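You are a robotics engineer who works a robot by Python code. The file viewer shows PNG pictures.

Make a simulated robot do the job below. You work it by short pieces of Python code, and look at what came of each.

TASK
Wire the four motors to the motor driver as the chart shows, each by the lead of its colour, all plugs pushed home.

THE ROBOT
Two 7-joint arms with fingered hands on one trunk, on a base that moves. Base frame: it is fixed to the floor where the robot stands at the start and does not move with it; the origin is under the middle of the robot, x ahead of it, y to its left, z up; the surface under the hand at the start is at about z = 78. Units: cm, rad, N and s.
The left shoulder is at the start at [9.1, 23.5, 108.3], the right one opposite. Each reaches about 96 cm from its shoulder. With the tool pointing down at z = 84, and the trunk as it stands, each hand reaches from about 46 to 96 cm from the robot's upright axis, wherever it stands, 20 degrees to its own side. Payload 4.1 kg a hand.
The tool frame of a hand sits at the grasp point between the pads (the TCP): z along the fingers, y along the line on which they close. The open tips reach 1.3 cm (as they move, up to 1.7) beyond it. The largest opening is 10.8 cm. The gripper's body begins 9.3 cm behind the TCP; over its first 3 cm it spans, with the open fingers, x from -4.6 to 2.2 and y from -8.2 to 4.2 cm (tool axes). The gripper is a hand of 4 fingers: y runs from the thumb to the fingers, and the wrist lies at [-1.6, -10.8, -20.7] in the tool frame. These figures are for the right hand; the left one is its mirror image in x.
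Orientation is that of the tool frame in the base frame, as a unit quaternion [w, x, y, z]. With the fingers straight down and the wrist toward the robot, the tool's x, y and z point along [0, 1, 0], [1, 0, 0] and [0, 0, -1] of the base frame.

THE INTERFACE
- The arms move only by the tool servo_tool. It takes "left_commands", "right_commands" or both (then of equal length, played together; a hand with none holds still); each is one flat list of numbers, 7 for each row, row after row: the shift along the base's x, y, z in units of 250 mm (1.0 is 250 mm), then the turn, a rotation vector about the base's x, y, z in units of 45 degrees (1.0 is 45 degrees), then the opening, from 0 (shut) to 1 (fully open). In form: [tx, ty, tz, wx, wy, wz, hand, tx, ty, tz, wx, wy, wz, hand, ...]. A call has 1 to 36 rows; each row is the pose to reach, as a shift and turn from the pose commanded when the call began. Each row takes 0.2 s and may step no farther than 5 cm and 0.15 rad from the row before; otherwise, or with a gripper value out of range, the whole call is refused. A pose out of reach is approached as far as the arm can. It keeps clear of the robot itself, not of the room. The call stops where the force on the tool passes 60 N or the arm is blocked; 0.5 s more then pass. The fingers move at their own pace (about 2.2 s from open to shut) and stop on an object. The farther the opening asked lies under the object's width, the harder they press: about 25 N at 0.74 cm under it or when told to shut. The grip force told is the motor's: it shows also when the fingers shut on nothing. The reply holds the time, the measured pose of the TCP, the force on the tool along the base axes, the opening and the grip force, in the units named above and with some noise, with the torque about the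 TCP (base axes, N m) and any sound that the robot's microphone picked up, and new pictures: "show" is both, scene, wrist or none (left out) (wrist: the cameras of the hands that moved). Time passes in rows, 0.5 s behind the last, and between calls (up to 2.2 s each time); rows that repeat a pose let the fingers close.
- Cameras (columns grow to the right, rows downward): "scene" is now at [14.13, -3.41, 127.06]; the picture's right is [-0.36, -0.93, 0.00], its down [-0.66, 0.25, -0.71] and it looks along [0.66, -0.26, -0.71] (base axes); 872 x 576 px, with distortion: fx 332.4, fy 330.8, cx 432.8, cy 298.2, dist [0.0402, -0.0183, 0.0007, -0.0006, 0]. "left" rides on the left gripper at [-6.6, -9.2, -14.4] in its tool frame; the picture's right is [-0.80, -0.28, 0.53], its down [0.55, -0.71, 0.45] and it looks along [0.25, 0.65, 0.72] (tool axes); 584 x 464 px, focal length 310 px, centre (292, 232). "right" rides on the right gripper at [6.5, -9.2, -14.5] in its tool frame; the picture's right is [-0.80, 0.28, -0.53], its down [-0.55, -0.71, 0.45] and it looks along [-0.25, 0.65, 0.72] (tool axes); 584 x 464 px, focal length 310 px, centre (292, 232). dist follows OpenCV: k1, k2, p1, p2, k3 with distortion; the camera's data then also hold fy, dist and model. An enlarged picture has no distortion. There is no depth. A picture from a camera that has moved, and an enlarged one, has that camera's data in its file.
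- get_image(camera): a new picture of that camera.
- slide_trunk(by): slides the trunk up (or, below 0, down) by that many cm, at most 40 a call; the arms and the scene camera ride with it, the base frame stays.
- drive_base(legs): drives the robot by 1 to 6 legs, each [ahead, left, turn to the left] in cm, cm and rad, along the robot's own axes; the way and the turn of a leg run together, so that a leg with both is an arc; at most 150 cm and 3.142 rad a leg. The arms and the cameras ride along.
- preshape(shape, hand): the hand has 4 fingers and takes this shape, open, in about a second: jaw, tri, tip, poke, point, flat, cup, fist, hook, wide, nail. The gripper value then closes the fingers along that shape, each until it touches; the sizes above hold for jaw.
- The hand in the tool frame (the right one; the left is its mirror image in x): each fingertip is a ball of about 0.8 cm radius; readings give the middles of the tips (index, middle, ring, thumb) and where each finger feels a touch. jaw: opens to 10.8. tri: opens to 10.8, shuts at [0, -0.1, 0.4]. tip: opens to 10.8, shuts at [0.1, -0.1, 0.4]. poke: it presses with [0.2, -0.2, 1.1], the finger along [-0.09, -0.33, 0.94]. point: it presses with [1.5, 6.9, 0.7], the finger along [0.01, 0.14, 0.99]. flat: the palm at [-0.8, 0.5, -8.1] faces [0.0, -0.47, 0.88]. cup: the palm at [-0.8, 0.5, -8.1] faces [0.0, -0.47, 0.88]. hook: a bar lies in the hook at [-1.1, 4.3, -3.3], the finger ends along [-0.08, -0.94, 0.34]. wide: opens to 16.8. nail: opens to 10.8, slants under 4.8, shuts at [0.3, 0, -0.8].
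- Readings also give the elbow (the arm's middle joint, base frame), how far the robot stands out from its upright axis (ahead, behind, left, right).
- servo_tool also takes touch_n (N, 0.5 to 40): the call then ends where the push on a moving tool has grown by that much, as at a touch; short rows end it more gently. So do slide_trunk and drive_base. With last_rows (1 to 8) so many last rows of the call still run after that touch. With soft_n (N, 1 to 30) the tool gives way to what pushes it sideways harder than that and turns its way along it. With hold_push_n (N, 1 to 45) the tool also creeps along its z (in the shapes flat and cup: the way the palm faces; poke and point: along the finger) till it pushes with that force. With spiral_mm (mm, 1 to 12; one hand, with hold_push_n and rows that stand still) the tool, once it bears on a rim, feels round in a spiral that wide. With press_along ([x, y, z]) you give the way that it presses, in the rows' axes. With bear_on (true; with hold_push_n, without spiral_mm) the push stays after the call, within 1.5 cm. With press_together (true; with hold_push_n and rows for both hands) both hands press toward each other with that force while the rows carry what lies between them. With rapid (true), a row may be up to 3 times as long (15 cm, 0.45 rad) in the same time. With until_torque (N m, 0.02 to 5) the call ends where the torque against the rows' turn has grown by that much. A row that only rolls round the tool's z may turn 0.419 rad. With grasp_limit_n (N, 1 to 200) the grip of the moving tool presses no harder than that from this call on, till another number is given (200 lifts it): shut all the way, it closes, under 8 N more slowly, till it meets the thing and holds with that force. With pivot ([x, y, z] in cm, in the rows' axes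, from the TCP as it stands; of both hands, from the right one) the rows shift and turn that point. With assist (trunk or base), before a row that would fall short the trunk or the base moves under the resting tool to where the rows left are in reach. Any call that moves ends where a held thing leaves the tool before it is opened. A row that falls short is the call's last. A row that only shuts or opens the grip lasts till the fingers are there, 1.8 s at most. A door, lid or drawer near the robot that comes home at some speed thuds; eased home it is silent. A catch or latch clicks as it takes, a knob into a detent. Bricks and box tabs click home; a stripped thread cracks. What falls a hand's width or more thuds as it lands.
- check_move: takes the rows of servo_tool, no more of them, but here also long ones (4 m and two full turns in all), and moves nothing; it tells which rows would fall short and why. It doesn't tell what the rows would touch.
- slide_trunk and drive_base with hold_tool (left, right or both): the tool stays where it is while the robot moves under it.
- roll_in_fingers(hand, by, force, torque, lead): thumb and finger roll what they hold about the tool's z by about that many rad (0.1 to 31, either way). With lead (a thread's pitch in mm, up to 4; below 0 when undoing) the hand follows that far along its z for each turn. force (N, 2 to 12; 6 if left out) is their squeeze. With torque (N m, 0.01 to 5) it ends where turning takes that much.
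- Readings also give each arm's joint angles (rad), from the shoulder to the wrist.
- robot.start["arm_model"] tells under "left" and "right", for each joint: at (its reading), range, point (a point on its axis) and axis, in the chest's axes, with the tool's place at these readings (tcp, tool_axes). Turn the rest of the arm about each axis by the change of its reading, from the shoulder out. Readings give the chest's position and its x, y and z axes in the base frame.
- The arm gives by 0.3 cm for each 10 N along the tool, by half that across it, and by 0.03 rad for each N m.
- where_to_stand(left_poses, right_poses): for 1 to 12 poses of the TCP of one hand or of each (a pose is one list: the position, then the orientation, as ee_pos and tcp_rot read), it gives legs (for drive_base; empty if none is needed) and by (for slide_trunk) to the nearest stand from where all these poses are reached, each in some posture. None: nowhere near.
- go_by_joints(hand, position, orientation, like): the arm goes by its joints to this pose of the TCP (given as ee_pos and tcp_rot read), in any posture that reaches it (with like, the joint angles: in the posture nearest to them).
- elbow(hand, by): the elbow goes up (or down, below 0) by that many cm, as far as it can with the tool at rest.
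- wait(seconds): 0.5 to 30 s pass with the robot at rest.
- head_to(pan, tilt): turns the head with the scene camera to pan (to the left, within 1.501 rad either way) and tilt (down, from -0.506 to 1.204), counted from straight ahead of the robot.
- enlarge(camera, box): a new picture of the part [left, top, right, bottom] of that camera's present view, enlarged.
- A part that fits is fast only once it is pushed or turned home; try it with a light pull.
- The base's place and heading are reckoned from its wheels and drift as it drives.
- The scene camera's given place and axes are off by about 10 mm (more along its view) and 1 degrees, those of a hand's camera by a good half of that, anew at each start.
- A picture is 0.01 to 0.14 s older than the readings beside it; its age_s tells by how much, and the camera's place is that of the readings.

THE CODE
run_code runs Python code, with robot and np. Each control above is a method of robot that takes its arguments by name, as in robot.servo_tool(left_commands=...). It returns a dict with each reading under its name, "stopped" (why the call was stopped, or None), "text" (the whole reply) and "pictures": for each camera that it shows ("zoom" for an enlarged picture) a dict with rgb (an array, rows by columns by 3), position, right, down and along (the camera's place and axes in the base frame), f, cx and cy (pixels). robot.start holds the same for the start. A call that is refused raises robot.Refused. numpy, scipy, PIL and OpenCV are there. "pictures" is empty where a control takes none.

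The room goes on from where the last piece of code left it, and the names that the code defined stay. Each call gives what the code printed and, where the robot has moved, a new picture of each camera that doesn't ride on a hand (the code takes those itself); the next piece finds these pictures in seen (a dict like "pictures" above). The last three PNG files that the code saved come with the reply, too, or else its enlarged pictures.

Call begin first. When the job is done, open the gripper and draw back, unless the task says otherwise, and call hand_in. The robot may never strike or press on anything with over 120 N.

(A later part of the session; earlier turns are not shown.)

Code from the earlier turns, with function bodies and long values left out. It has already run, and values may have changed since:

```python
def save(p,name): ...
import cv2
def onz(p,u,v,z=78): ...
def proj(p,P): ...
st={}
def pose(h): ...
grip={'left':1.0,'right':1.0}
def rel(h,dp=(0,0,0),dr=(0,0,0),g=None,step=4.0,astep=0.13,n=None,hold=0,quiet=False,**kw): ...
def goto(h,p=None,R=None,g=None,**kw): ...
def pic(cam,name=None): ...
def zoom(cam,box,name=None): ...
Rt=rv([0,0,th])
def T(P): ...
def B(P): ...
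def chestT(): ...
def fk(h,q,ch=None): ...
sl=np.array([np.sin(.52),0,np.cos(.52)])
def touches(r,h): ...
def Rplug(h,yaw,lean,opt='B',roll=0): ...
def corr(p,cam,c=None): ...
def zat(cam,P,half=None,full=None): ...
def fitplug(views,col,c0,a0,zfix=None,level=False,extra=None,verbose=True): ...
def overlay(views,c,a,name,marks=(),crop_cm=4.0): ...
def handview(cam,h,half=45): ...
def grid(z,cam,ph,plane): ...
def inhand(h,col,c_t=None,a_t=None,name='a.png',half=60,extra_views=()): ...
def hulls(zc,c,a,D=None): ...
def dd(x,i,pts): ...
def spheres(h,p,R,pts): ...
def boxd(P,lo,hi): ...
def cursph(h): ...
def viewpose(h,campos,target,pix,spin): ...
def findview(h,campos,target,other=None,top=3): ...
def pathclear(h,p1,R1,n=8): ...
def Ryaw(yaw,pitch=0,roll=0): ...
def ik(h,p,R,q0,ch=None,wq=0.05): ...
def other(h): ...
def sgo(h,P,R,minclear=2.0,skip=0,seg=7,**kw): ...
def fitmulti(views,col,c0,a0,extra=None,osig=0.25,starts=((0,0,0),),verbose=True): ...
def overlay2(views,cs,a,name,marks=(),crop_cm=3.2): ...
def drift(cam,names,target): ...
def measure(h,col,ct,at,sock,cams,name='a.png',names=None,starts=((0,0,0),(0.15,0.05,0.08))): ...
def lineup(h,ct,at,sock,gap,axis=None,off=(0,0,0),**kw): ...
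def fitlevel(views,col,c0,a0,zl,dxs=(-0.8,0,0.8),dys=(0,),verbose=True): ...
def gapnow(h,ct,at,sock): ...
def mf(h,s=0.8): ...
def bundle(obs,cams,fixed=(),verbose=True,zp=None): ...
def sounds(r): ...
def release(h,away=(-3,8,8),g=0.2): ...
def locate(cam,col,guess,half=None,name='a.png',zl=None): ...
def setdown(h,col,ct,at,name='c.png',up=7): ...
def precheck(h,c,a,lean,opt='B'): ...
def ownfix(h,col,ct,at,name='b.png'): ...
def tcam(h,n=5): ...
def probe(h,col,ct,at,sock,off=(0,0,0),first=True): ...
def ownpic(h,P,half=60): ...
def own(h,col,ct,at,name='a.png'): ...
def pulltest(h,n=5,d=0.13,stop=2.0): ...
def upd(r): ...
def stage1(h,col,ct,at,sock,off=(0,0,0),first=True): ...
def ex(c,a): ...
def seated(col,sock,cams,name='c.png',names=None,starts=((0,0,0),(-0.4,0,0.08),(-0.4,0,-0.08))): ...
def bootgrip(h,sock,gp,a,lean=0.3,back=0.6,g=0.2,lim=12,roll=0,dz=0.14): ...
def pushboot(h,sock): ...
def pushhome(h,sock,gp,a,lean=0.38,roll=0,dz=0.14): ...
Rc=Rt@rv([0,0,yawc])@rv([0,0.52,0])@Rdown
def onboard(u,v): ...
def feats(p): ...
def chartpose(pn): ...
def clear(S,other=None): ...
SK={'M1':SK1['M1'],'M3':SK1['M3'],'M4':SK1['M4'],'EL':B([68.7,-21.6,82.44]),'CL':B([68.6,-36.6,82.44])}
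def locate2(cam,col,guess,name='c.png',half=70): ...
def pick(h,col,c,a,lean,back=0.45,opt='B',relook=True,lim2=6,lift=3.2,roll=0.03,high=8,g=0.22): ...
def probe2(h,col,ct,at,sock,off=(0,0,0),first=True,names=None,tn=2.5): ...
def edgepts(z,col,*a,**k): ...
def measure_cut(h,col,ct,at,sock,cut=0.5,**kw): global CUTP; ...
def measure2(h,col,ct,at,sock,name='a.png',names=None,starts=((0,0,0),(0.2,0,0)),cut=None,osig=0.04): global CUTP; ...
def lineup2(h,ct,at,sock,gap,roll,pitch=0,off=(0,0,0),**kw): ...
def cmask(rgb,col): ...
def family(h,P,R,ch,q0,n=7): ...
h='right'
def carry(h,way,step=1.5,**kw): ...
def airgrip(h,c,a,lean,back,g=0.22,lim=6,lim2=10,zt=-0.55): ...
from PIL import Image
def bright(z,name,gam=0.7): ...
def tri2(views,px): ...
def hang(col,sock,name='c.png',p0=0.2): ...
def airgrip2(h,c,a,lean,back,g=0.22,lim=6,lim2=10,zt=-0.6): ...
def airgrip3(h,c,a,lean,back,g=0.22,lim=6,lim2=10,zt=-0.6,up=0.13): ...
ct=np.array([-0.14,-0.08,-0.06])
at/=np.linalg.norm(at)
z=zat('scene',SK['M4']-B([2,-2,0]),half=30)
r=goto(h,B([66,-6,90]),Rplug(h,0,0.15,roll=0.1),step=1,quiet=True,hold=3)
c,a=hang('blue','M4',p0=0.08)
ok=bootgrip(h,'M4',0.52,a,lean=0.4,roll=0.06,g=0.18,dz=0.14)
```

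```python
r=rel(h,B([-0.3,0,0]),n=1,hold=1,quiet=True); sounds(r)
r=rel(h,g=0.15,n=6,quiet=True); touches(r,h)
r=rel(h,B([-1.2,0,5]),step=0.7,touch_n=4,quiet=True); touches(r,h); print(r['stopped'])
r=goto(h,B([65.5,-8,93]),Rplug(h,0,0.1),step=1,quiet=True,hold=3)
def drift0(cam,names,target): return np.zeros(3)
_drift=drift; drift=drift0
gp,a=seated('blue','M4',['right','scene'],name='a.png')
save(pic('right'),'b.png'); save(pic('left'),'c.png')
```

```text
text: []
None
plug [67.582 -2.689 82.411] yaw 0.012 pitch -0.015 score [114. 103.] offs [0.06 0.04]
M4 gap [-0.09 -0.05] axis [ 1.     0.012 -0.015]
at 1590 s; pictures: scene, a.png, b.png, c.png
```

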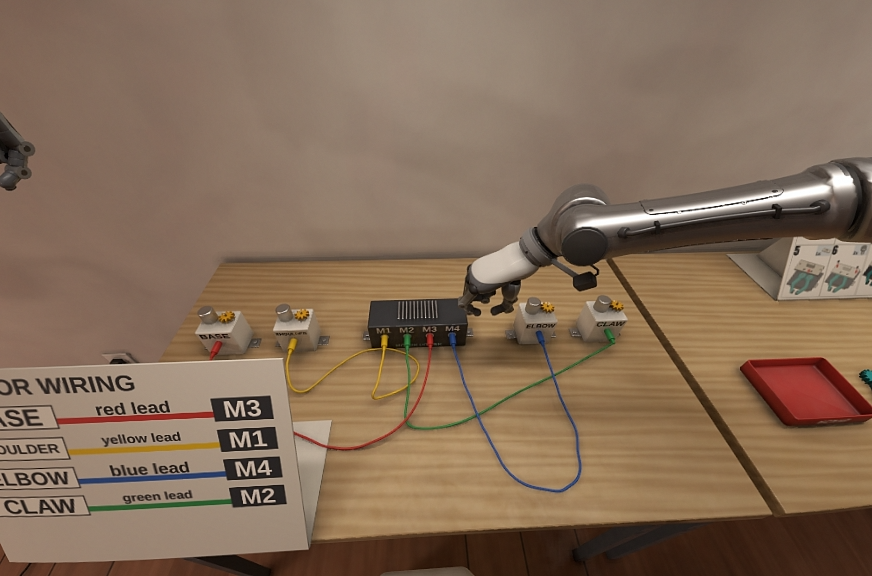

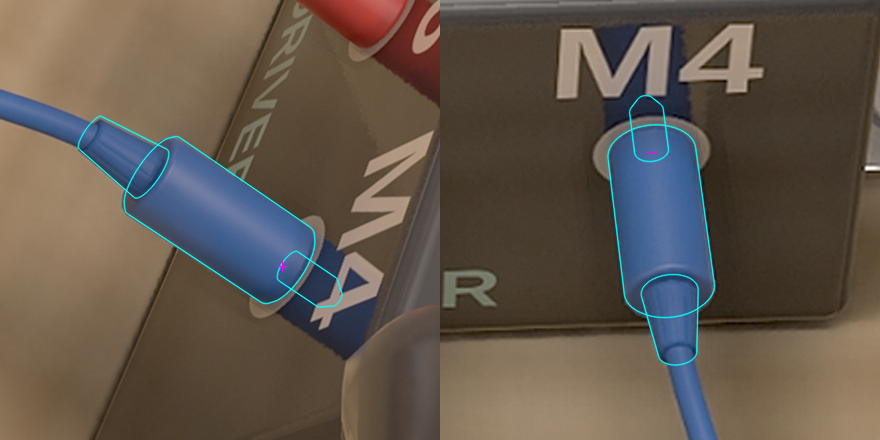

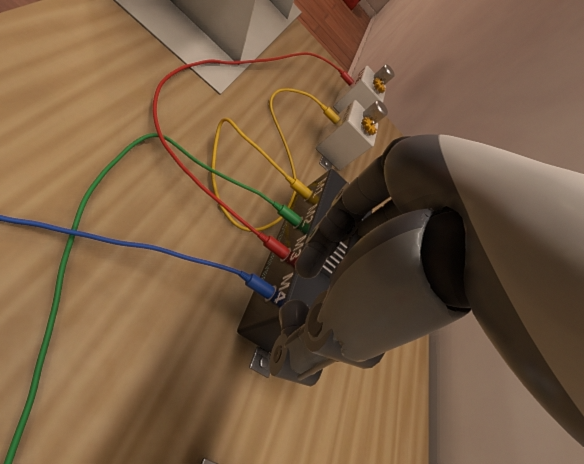

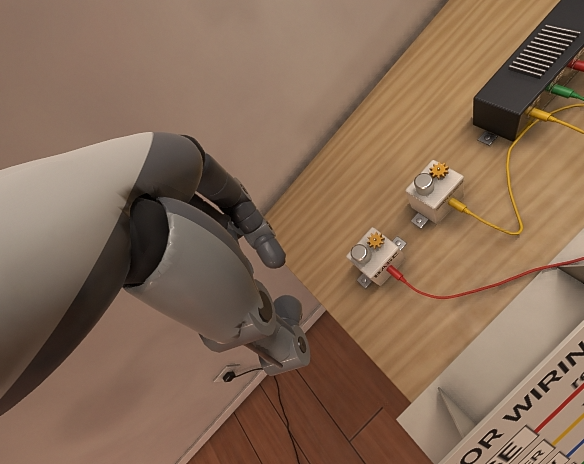

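```python
r=sgo('right',B([64,-28,106]),Rplug('right',-0.3,0.1),skip=3); print(r is not None, T(st['right_elbow']))
print(T(sl),T(Rc[:,2]),T(Rc[:,1]))
print(T(pose('left')[0]),Rt.T@pose('left')[1],st['left_joint angles'],T(st['left_elbow']),st['left_shape'])
c0_,Rc0=chestT(); print(T(c0_),T(fk('left',st['left_joint angles'])[2][1]))
for (u,v,z) in [(9.9,4.3,120),(9.9,4.3,135),(9.9,4.3,142),(0,4.3,125),(0,4.3,135),(0,10,135)]:
    ch=(B([u,v,z]),Rc0); print((u,v,z)); q=st['left_joint angles']
    for P in ([51,42,110],[46.5,42,101.8],[48,30,101.8],[56,30,101.8],[60.5,30,110]):
        q,e,m,pts=ik('left',B(P),Rc,q,ch); print('   ',P,q.round(2),round(e,2),round(m,2),T(pts[3]).round(0))
```

```text
True [ 30.087 -53.794 132.72 ]
[0.467 0.169 0.868] [-0.497 -0.004 -0.868] [ 0.868  0.007 -0.497]
[ 61.29   51.285 120.02 ] [[ 0.291  0.938 -0.19 ]
 [ 0.957 -0.286  0.052]
 [-0.006 -0.197 -0.98 ]] [2.145, 1.817, -1.806, 1.97, 1.902, -1.285, 0.239] [ 22.605  63.234 135.63 ] nail
[  9.853   4.307 119.12 ] [ 18.007  27.398 122.342]
(9.9, 4.3, 120)
    [51, 42, 110] [ 2.08  1.79 -1.9   2.38  1.82 -1.35  0.91] 0.0 0.13 [ 24.  63. 136.]
    [46.5, 42, 101.8] [ 2.43  1.81 -2.57  2.51  1.57 -1.14  0.97] 0.64 0.0 [ 22.  63. 136.]
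    [48, 30, 101.8] [ 2.42  1.24 -2.57  2.51  1.72 -0.75  1.27] 2.18 0.0 [ 35.  51. 148.]
    [56, 30, 101.8] [ 2.31  1.21 -2.45  2.37  1.67 -0.77  1.27] 0.0 0.11 [ 38.  51. 146.]
    [60.5, 30, 110] [ 2.37  1.22 -2.3   2.17  1.98 -0.97  1.02] 0.0 0.27 [ 37.  50. 148.]
(9.9, 4.3, 135)
    [51, 42, 110] [ 1.73  1.68 -2.06  2.43  1.37 -1.01  1.07] 0.0 0.08 [ 28.  63. 148.]
    [46.5, 42, 101.8] [ 1.54  1.65 -2.21  2.48  0.98 -0.86  1.27] 0.0 0.03 [ 29.  64. 146.]
    [48, 30, 101.8] [ 1.87  1.18 -2.56  2.51  0.77 -0.72  1.89] 0.01 0.0 [ 43.  53. 151.]
    [56, 30, 101.8] [ 1.87  1.1  -2.45  2.3   1.08 -0.65  1.65] 0.0 0.11 [ 46.  51. 151.]
    [60.5, 30, 110] [ 2.04  1.14 -2.35  2.23  1.53 -0.74  1.32] 0.0 0.22 [ 43.  50. 156.]
(9.9, 4.3, 142)
    [51, 42, 110] [ 1.49  1.6  -2.03  2.38  1.15 -0.91  1.18] 0.0 0.13 [ 31.  63. 152.]
    [46.5, 42, 101.8] [ 1.23  1.55 -2.06  2.37  0.78 -0.81  1.38] 0.0 0.14 [ 31.  64. 148.]
    [48, 30, 101.8] [ 1.26  1.26 -2.    2.43  0.76 -1.    1.69] 0.0 0.08 [ 41.  59. 144.]
    [56, 30, 101.8] [ 1.35  1.17 -1.96  2.22  0.98 -0.93  1.53] 0.0 0.29 [ 44.  56. 145.]
    [60.5, 30, 110] [ 1.52  1.21 -1.88  2.19  1.28 -0.99  1.36] 0.0 0.32 [ 44.  56. 150.]
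(0, 4.3, 125)
    [51, 42, 110] [ 1.93  1.53 -1.96  2.12  1.75 -1.16  0.85] 0.0 0.4 [ 23.  60. 142.]
    [46.5, 42, 101.8] [ 1.79  1.58 -2.04  2.28  1.51 -1.01  0.99] 0.0 0.24 [ 22.  62. 140.]
    [48, 30, 101.8] [ 1.8   1.32 -1.97  2.33  1.47 -1.02  1.33] 0.0 0.19 [ 30.  56. 141.]
    [56, 30, 101.8] [ 1.77  1.19 -1.92  2.05  1.61 -1.02  1.15] 0.0 0.46 [ 34.  53. 140.]
    [60.5, 30, 110] [ 1.86  1.15 -1.83  1.86  1.81 -1.17  0.97] 0.0 0.65 [ 35.  51. 142.]
(0, 4.3, 135)
    [51, 42, 110] [ 1.72  1.47 -1.99  2.13  1.54 -0.98  0.95] 0.0 0.38 [ 26.  60. 149.]
    [46.5, 42, 101.8] [ 1.53  1.47 -2.05  2.22  1.25 -0.85  1.13] 0.0 0.3 [ 26.  61. 145.]
    [48, 30, 101.8] [ 1.55  1.22 -1.98  2.26  1.19 -0.94  1.44] 0.0 0.25 [ 34.  56. 144.]
    [56, 30, 101.8] [ 1.56  1.11 -1.92  2.    1.39 -0.92  1.24] 0.0 0.52 [ 37.  53. 143.]
    [60.5, 30, 110] [ 1.67  1.11 -1.83  1.87  1.62 -1.05  1.06] 0.0 0.64 [ 37.  52. 147.]
(0, 10, 135)
    [51, 42, 110] [ 1.71  1.38 -1.95  2.19  1.5  -1.    1.11] 0.0 0.33 [ 29.  64. 149.]
    [46.5, 42, 101.8] [ 1.52  1.38 -2.01  2.27  1.19 -0.91  1.3 ] 0.0 0.24 [ 29.  65. 144.]
    [48, 30, 101.8] [ 1.54  1.1  -1.93  2.27  1.18 -1.    1.57] 0.0 0.25 [ 37.  59. 143.]
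    [56, 30, 101.8] [ 1.55  1.   -1.88  2.    1.37 -0.97  1.36] 0.0 0.51 [ 39.  56. 142.]
    [60.5, 30, 110] [ 1.66  1.01 -1.78  1.88  1.6  -1.08  1.18] 0.0 0.63 [ 39.  55. 146.]
at 1594 s; pictures: scene
```

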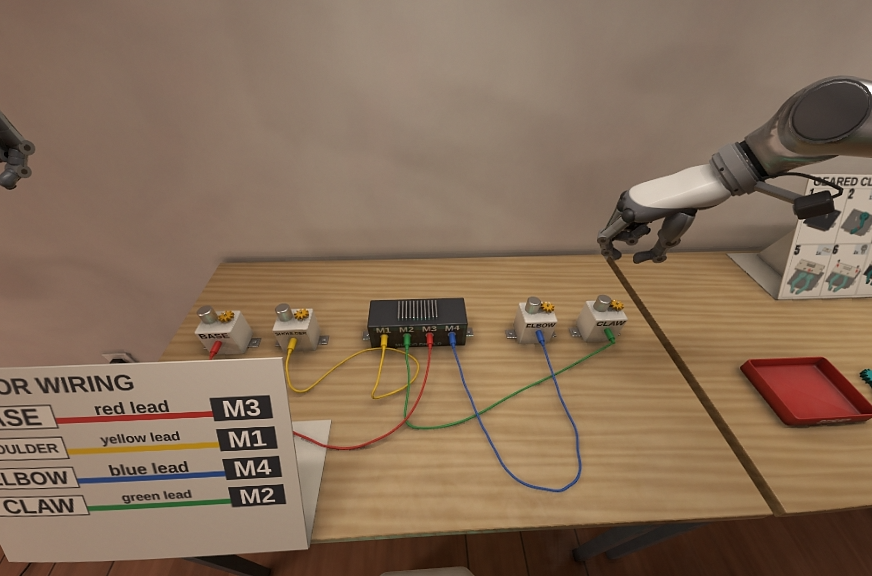

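```python
r=upd(robot.slide_trunk(by=12)); print(r['stopped'])
r=upd(robot.drive_base(legs=[[-12,3,0]])); print(r['stopped'],st['robot x, y, heading'],T(chestT()[0]))
p0=robot.start['pictures']['scene']; save(p0,'a.png')
print(T(pose('left')[0]),T(pose('right')[0]))
```

```text
None
None [-0.16, 7.34, -0.337] [ -2.071   7.13  130.9  ]
[ 49.331  54.234 131.98 ] [ 52.186 -25.131 118.09 ]
at 1598 s; pictures: scene, a.png
```

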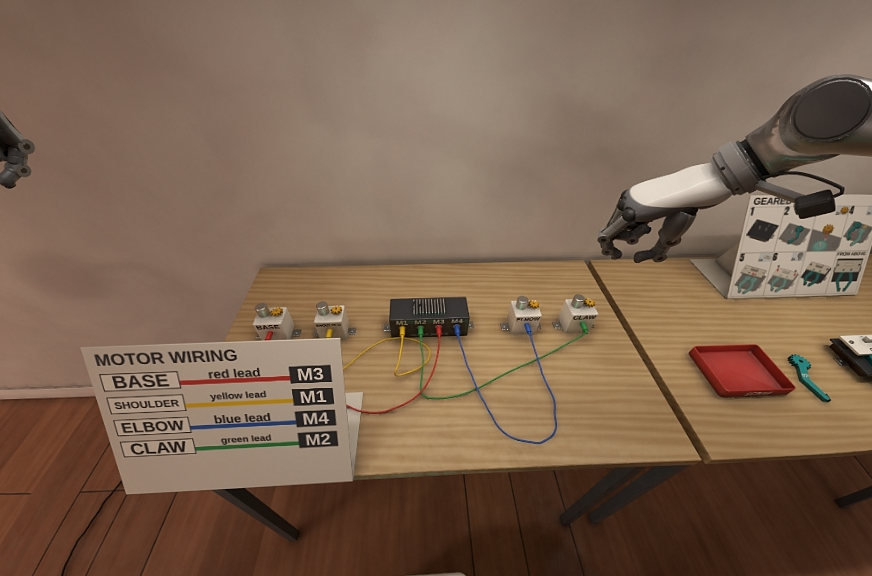

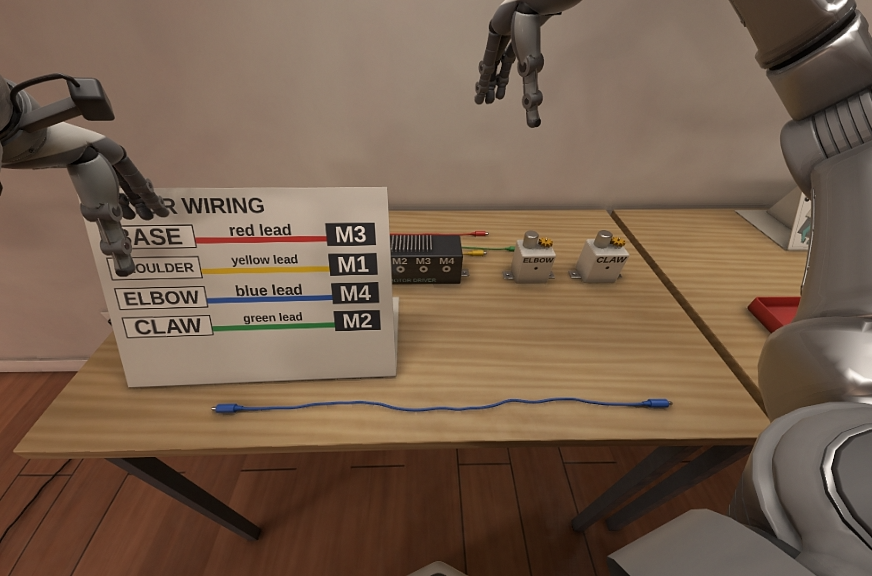

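```python
p0c=corr(p0,'scene'); p1=pic('scene'); p1c=corr(p1,'scene')
print('start'); 
for n,e,z in [('BL',(127.5,386.5),78.1),('BR',(396,376),78.1),('TR',(387,187),104.6),('foot RR',(398.5,298),78.2),('M4',(446,268.5),82.38),('EL',(536,268),82.38),('CL',(607,268),82.38)]: print(n,T(onz(p0c,*e,z)).round(1))
print('now')
for n,e,z in [('BL',(126,494),78.1),('BR',(354,481),78.1),('TR',(341,338),104.6),('TL',(81,347),104.6),('foot RR',(363,393),78.2)]: print(n,T(onz(p1c,*e,z)).round(1))
for n in ['M4','EL','CL']: print(n,proj(p1c,SK[n]).round(1),proj(p0c,SK[n]).round(1),T(SK[n]).round(1))
im=Image.fromarray(p0['rgb']).crop((340,160,660,400)).resize((1280,960),Image.BICUBIC); im.save('a.png')
save(zoom('scene',[300,290,600,488]),'b.png')
```

```text
start
BL [45.2 49.2 78.1]
BR [45.8  6.4 78.1]
TR [ 60.4   6.6 104.6]
foot RR [64.4  6.8 78.2]
M4 [68.8 -3.2 82.4]
EL [ 68.6 -22.1  82.4]
CL [ 68.3 -36.9  82.4]
now
BL [33.9 63.5 78.1]
BR [33.9 20.8 78.1]
TR [ 48.8  20.7 104.6]
TL [ 48.9  62.9 104.6]
foot RR [52.7 20.9 78.2]
M4 [456.7 326.4] [443.7 268.7] [68.8 -2.7 82.4]
EL [526.4 324.3] [532.6 267.4] [ 68.7 -21.4  82.4]
CL [582.1 322.9] [603.9 266.7] [ 68.7 -36.4  82.4]
at 1598 s; pictures: a.png, b.png
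```

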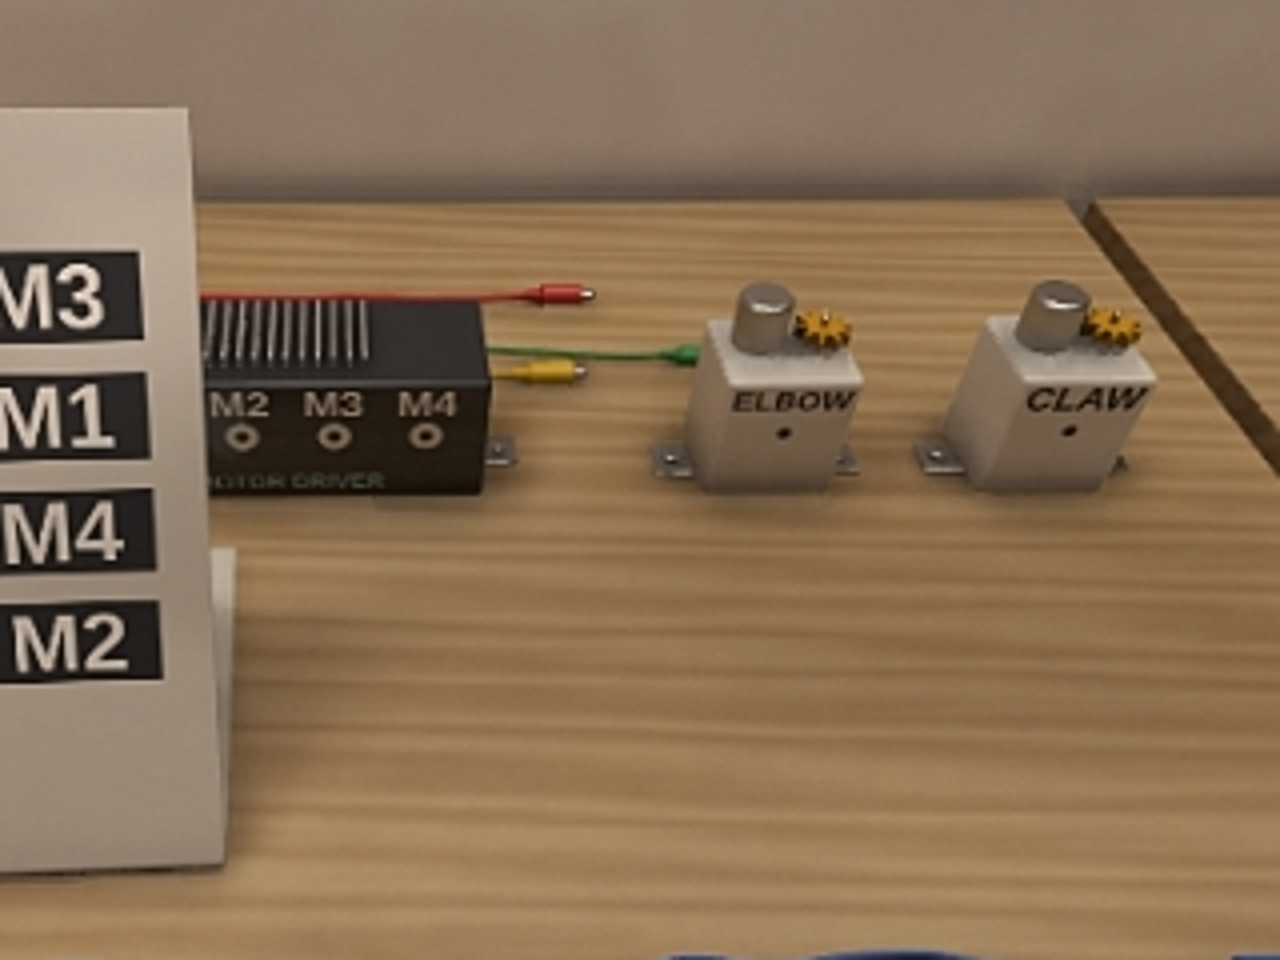

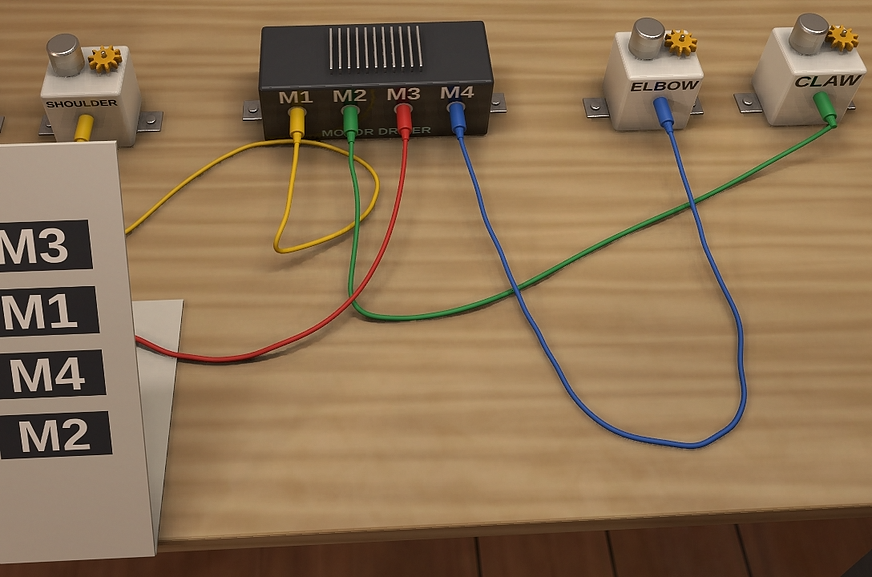

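```python
h='left'; SL=B([0.497,0,0.868]); TOP=B([48.85,41.8,104.6])
r=upd(robot.preshape(shape='jaw',hand=h)); grip[h]=1.0
r=rel(h,g=0.55,n=6,quiet=True,grasp_limit_n=20)
r=sgo(h,TOP+12*SL+[0,0,3],Rc,minclear=3); print(r is not None)
if r is not None:
    r=goto(h,TOP+6*SL,Rc,step=1.5,quiet=True,touch_n=4); upd(robot.wait(seconds=0.5))
    print(T(pose(h)[0]),T(st['left_elbow']),st['left_joint angles'],st['left_fingertips'])
    pl=pic('left'); save(pl,'a.png')
    try: dR,tb=chartpose(corr(pl,'left'))
    except Exception as e: print('no pose',e)
```

```text
True
[ 51.63   41.871 109.9  ] [ 25.638  60.777 147.02 ] [1.829, 1.401, -1.998, 2.089, 1.651, -1.023, 0.949] [[-0.8, 3.72, 0.39], [1.04, 3.83, 0.37], [2.72, 3.84, -0.03], [0.45, -3.69, 0.23]]
inliers 7 of 439 turn (u,v,z) [-0.108 -0.003  0.014]
TL [ 52.256  64.325 109.586] TR [ 53.19   22.581 114.124] BL [37.316 61.146 83.418] BR [38.251 19.402 87.955] rearL [57.614 61.439 83.473] rearR [58.549 19.695 88.01 ]
at 1610 s; pictures: scene, a.png
```

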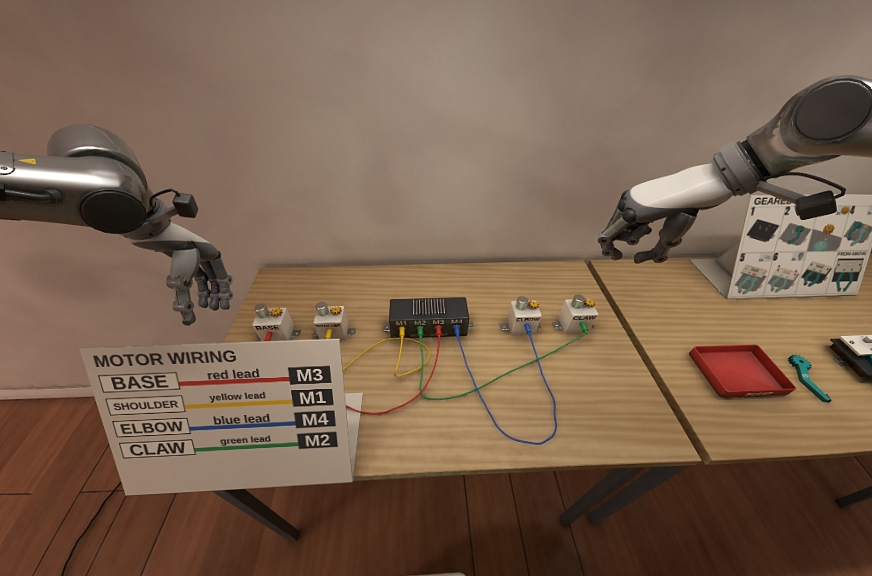

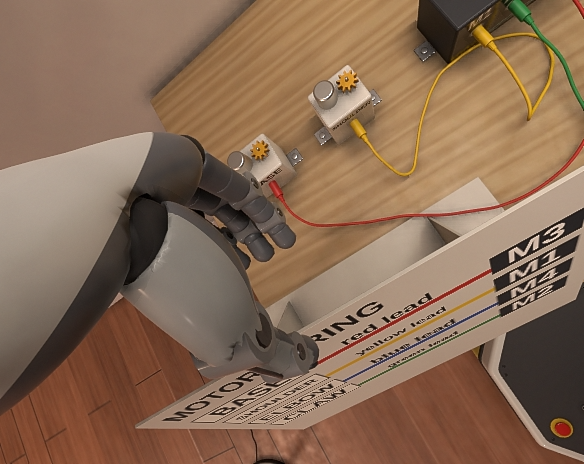

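```python
plc=corr(pl,'left'); E=[T(onz(plc,*e,104.6)) for e in [(135,428),(400,274.5),(583,167)]]; print(np.round(E,1))
ue=np.interp(41.8,[E[2][1],E[1][1],E[0][1]],[E[2][0],E[1][0],E[0][0]]); print(ue)
if abs(ue-48.85)<1.2:
    TOP=B([0.5*(ue+48.85),41.8,104.6])
    r=goto(h,TOP-3.8*SL,Rc,step=0.8,touch_n=3); touches(r,h)
    save(pic('left'),'a.png')
```

```text
[[ 48.4  62.8 104.6]
 [ 48.6  36.1 104.6]
 [ 48.8  24.  104.6]]
48.59474748234132
left: p=[ 58.26  23.34 101.17] q=[-0.211  0.789  0.558 -0.15 ] F=[ 0.   0.5 -1.4] T=[ 0.03 -0.01 -0.01] w=5.95 gf=0.1
at 1615 s; pictures: scene, a.png
```

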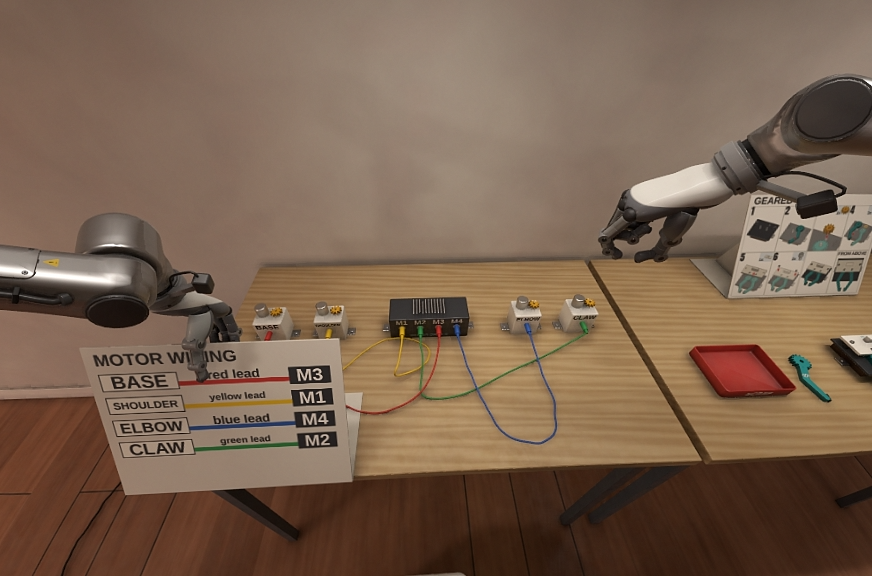

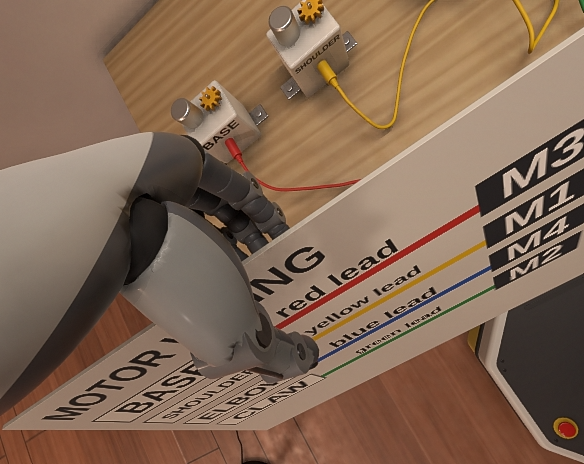

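```python
r=rel(h,g=0.0,n=10,grasp_limit_n=20); touches(r,h); print(mf(h))
Pg=pose(h)[0].copy()
for d in ([2.5,-2,0],[5,-5,0]):
    r=goto(h,Pg+B(d),Rc,step=0.4,touch_n=5,quiet=True); sounds(r); print(T(pose(h)[0]-Pg),mf(h,0.5),r['stopped'])
    if r['stopped']: break
save(pic('left'),'a.png'); save(pic('right'),'b.png')
```

```text
left: p=[ 58.27  23.34 101.12] q=[-0.208  0.79   0.557 -0.151] F=[-0.7  0.6 -0.6] T=[-0.12 -0.01 -0.02] w=0.0 gf=19.8
  > left_touch: [[-0.67, -0.18, 0.42], [0.95, -0.12, 0.55], [2.79, -0.21, -0.05], [-0.07, -0.34, 0.39]]
[ 0.151  0.023 -0.16 ]
  text: []
[ 2.608 -2.015 -0.09 ] [ 0.219  0.249 -0.41 ] None
  text: []
[ 4.762 -5.129  0.22 ] [-0.107  0.621  0.02 ] None
at 1626 s; pictures: scene, a.png, b.png
```

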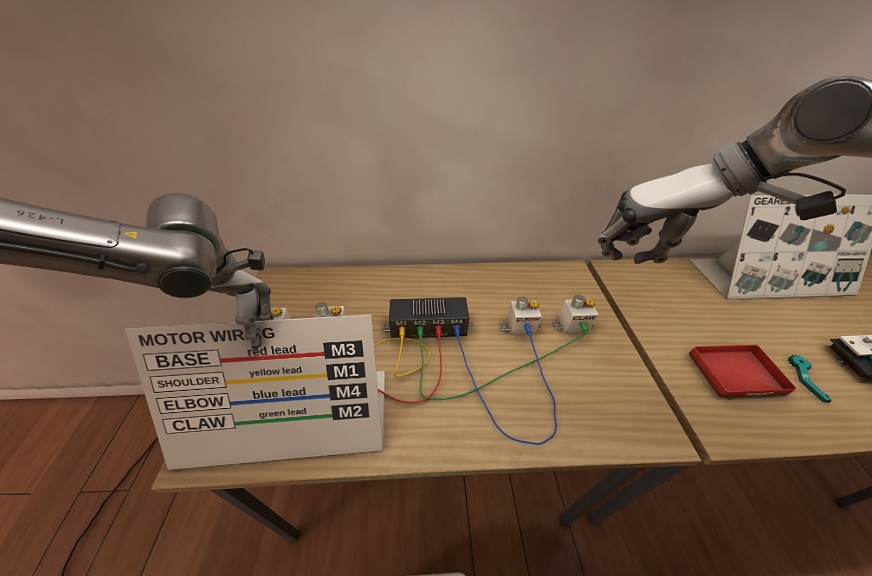

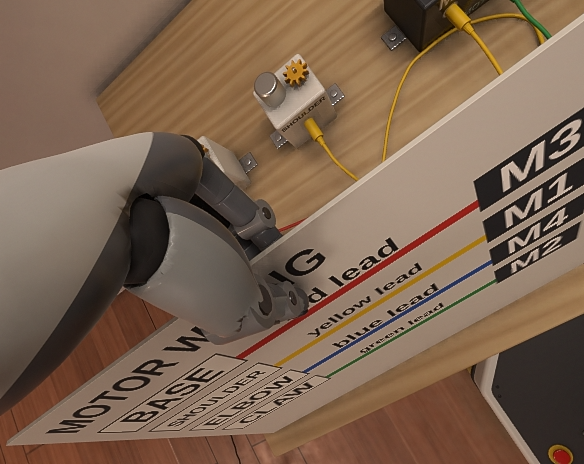

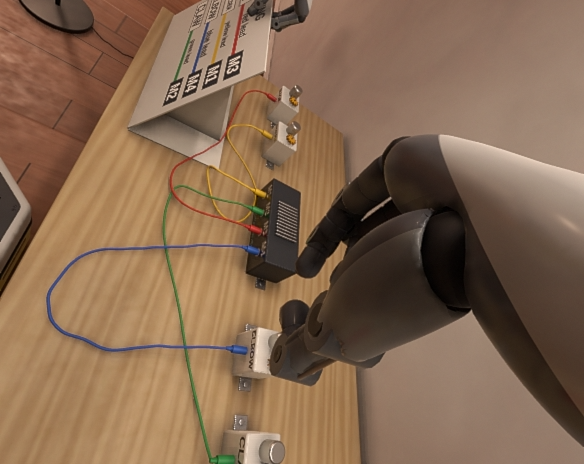

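```python
for d in ([7.5,-8.5,0],):
    r=goto(h,Pg+B(d),Rc,step=0.4,touch_n=5,quiet=True); sounds(r); print(T(pose(h)[0]-Pg),mf(h,0.5),r['stopped'])
z=zoom('right',[110,60,350,250]); im=cv2.resize(z['rgb'],None,fx=1.6,fy=1.6,interpolation=cv2.INTER_CUBIC); Image.fromarray(im).save('b.png'); save(pic('left'),'a.png')
```

```text
text: []
[ 7.5   -8.362 -0.08 ] [-0.459  1.599  2.   ] None
at 1629 s; pictures: scene, b.png, a.png
```

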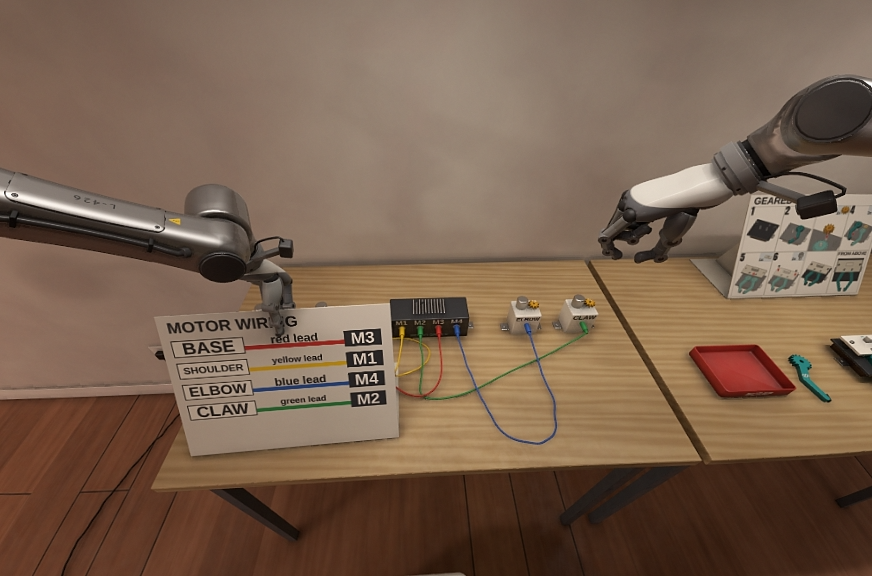

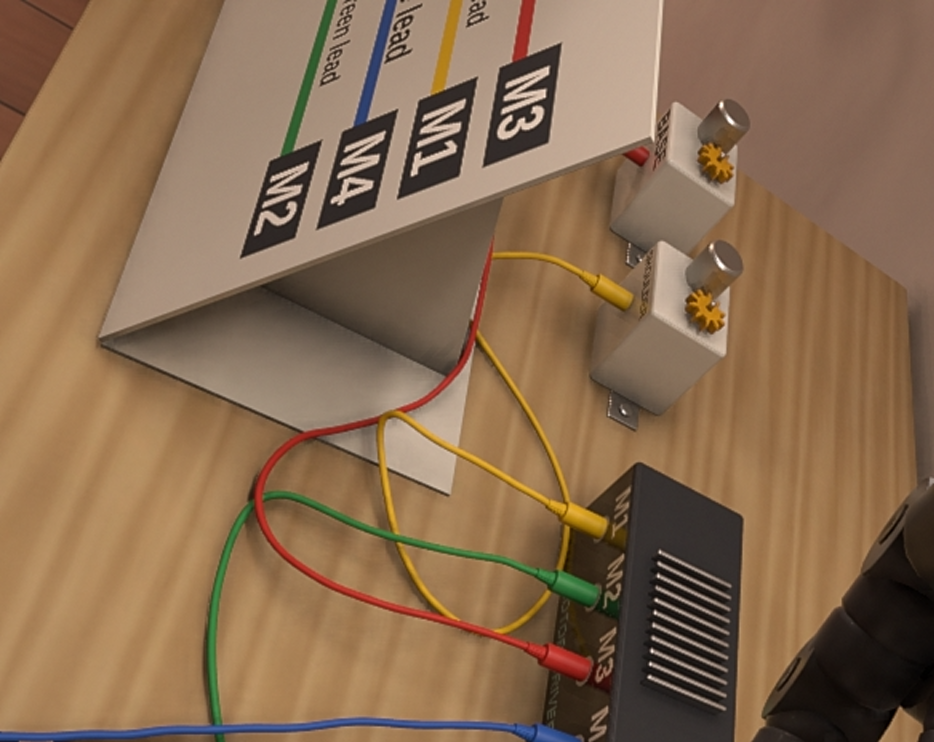

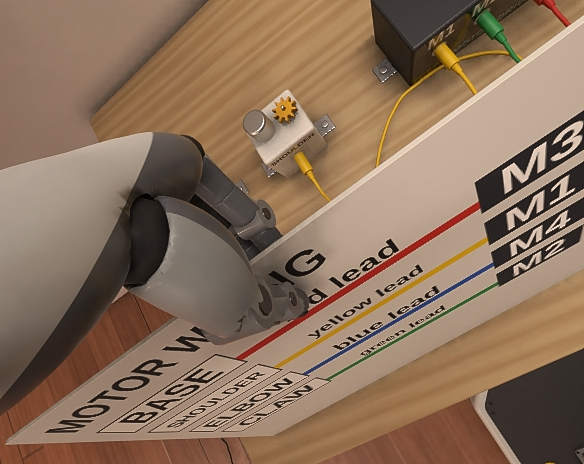

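```python
p1=pic('scene'); p1c=corr(p1,'scene')
for n,e,z in [('BL',(192,456),78.1),('BR',(399,438),78.1),('TR',(391,303),104.6),('TL',(155,316),104.6)]: print(n,T(onz(p1c,*e,z)).round(1))
r=rel(h,[0,0,0.1],n=1,hold=1,quiet=True)
r=goto(h,Pg+B([9.6,-12.2,0.08]),Rc,step=0.35,touch_n=5,quiet=True); sounds(r); print(T(pose(h)[0]-Pg),mf(h,0.5),r['stopped'])
z=zoom('right',[110,60,350,250]); im=cv2.resize(z['rgb'],None,fx=1.6,fy=1.6,interpolation=cv2.INTER_CUBIC); Image.fromarray(im).save('b.png'); save(pic('left'),'a.png')
```

```text
BL [40.4 54.2 78.1]
BR [41.8 12.1 78.1]
TR [ 56.9  12.3 104.6]
TL [ 55.5  54.4 104.6]
  text: []
[  9.608 -12.322   0.09 ] [-0.197  0.312 -0.32 ] None
at 1634 s; pictures: scene, b.png, a.png
```

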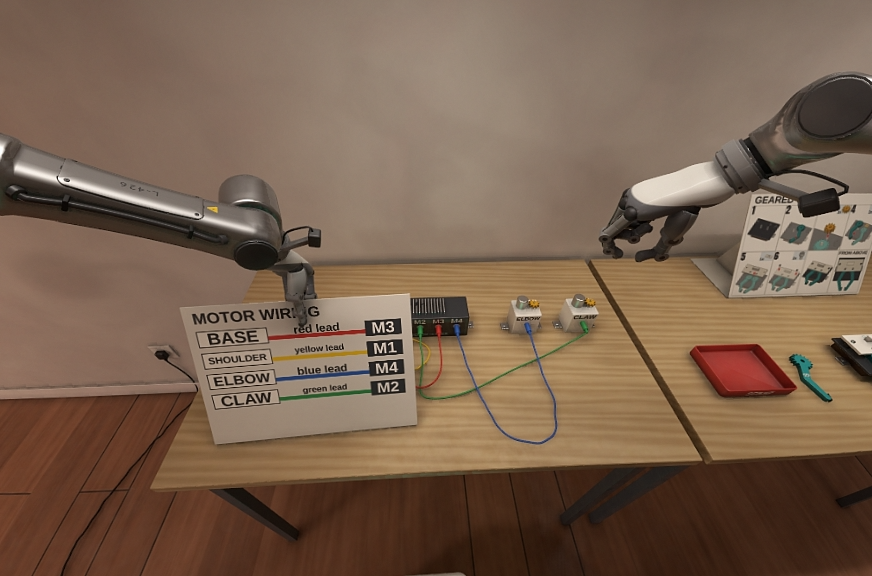

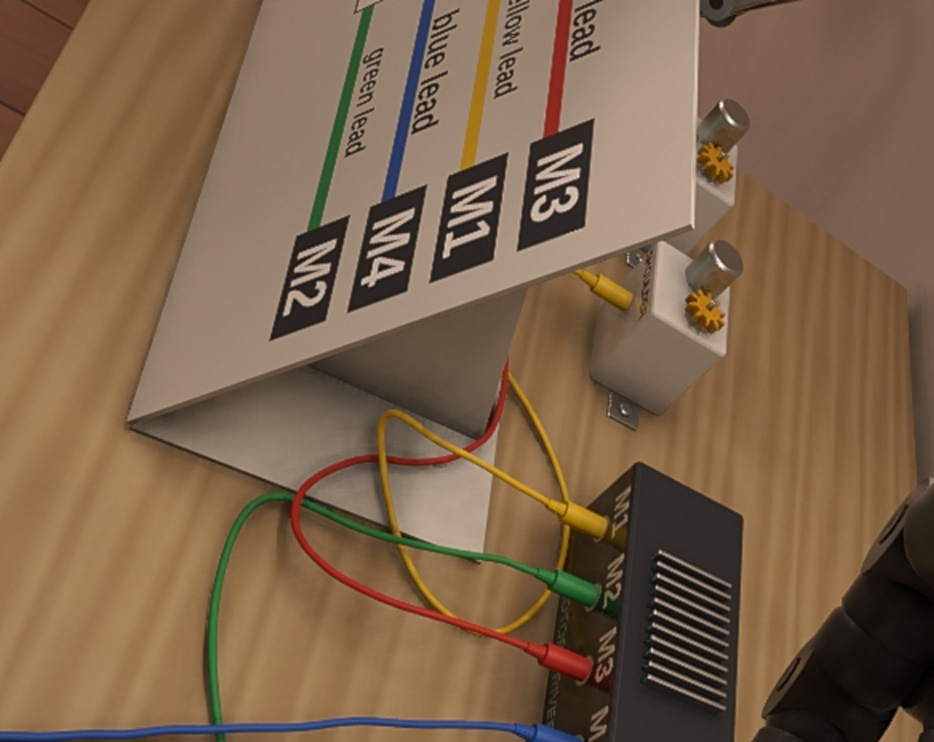

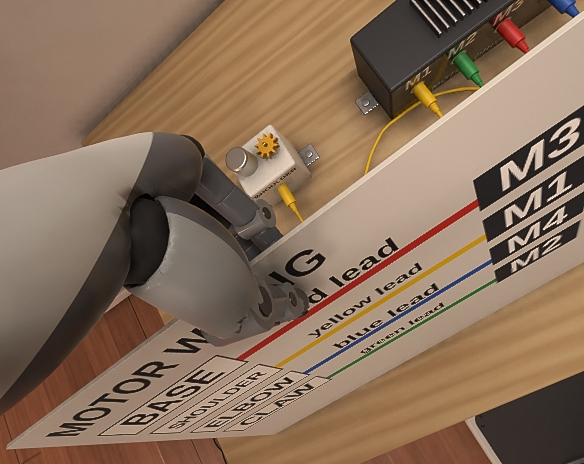

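```python
r=goto(h,Pg+B([10.6,-12.8,0.05]),Rc,step=0.3,touch_n=4,quiet=True); sounds(r); print(T(pose(h)[0]-Pg),mf(h,0.5),r['stopped'])
r=rel(h,g=0.5,n=8,quiet=True); sounds(r); touches(r,h); print(mf(h,0.5))
r=rel(h,11*SL,step=0.8,touch_n=3,quiet=True); sounds(r); touches(r,h); print(r['stopped'],T(pose(h)[0]))
upd(robot.wait(seconds=1))
z=zoom('right',[110,60,350,250]); im=cv2.resize(z['rgb'],None,fx=1.6,fy=1.6,interpolation=cv2.INTER_CUBIC); Image.fromarray(im).save('b.png'); save(pic('left'),'a.png')
```

```text
text: []
[ 10.644 -12.66    0.06 ] [-0.012  0.506 -0.08 ] None
  text: []
[-0.215 -0.258 -0.08 ]
  text: []
None [ 62.956  28.999 110.74 ]
at 1645 s; pictures: scene, b.png, a.png
```

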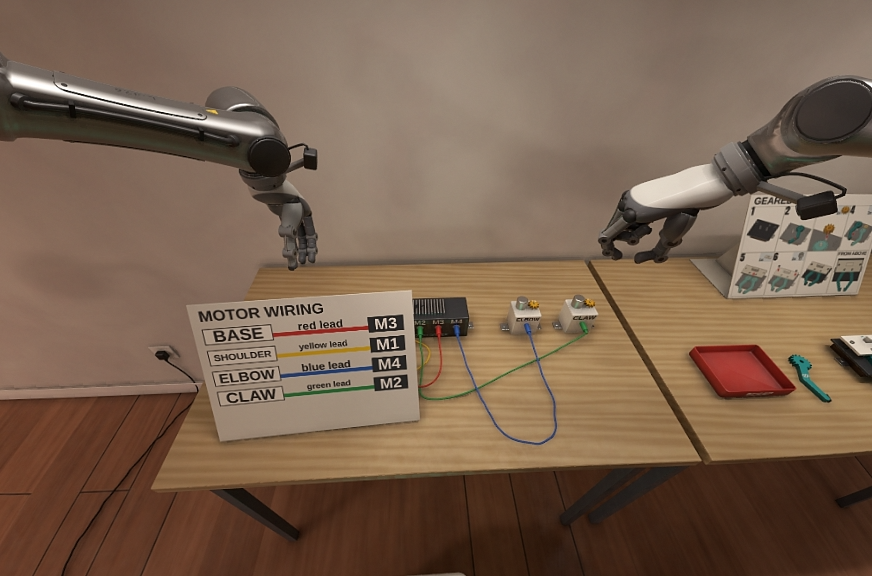

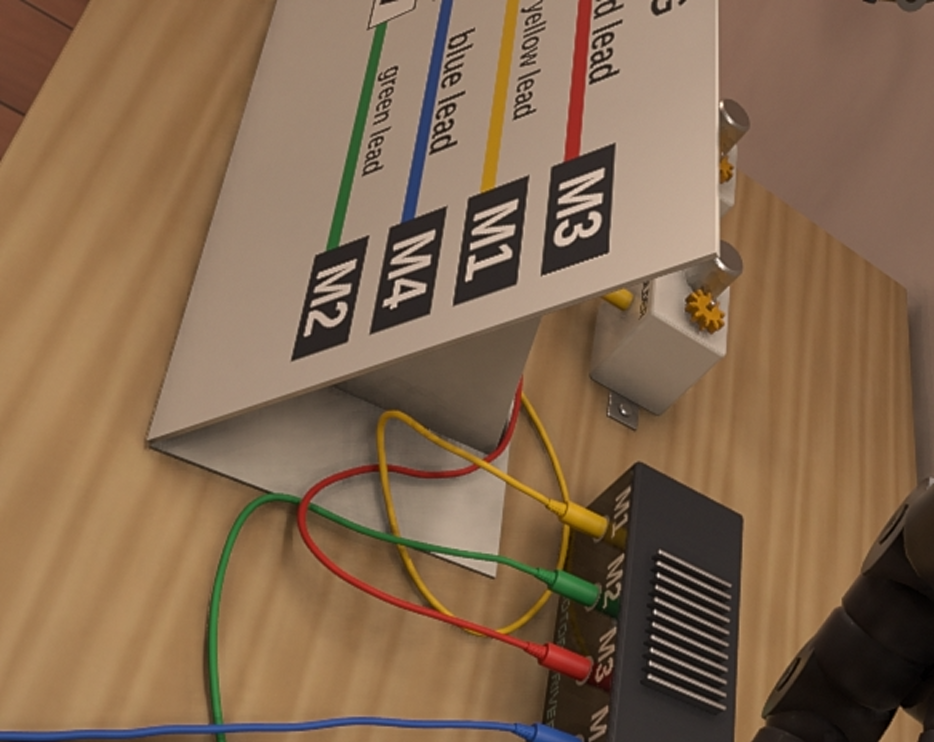

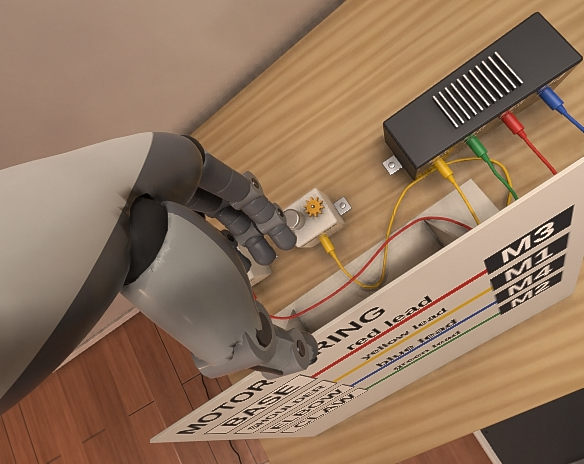

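```python
p1=pic('scene'); p1c=corr(p1,'scene')
for n,e,z in [('BL',(220.5,441),78.1),('BR',(419,421),78.1),('TR',(411.5,290),104.6),('TL',(187,305),104.6)]: print(n,T(onz(p1c,*e,z)).round(1))
def topview(P,name,half):
    z=zat('left',B(P),half=half); im=cv2.resize((255*(z['rgb']/255.)**0.8).astype(np.uint8),None,fx=1.6,fy=1.6,interpolation=cv2.INTER_CUBIC); Image.fromarray(im).save(name)
r=goto(h,B([68.5,18,110]),Rc,step=2,touch_n=4,quiet=True,hold=3); print(r['stopped'])
topview([67.5,4.5,82.4],'a.png',75)
r=goto(h,B([68.5,40,110]),Rc,step=2,touch_n=4,quiet=True,hold=3); print(r['stopped'])
topview([67.5,30.4,82.4],'b.png',48)
r=goto(h,B([68.5,54,110]),Rc,step=2,touch_n=4,quiet=True,hold=3); print(r['stopped'])
topview([67.5,45.5,82.4],'c.png',48)
```

```text
BL [43.3 49.7 78.1]
BR [45.4  7.7 78.1]
TR [ 60.5   8.3 104.6]
TL [ 58.1  50.1 104.6]
None
None
None
at 1668 s; pictures: scene, a.png, b.png, c.png
```

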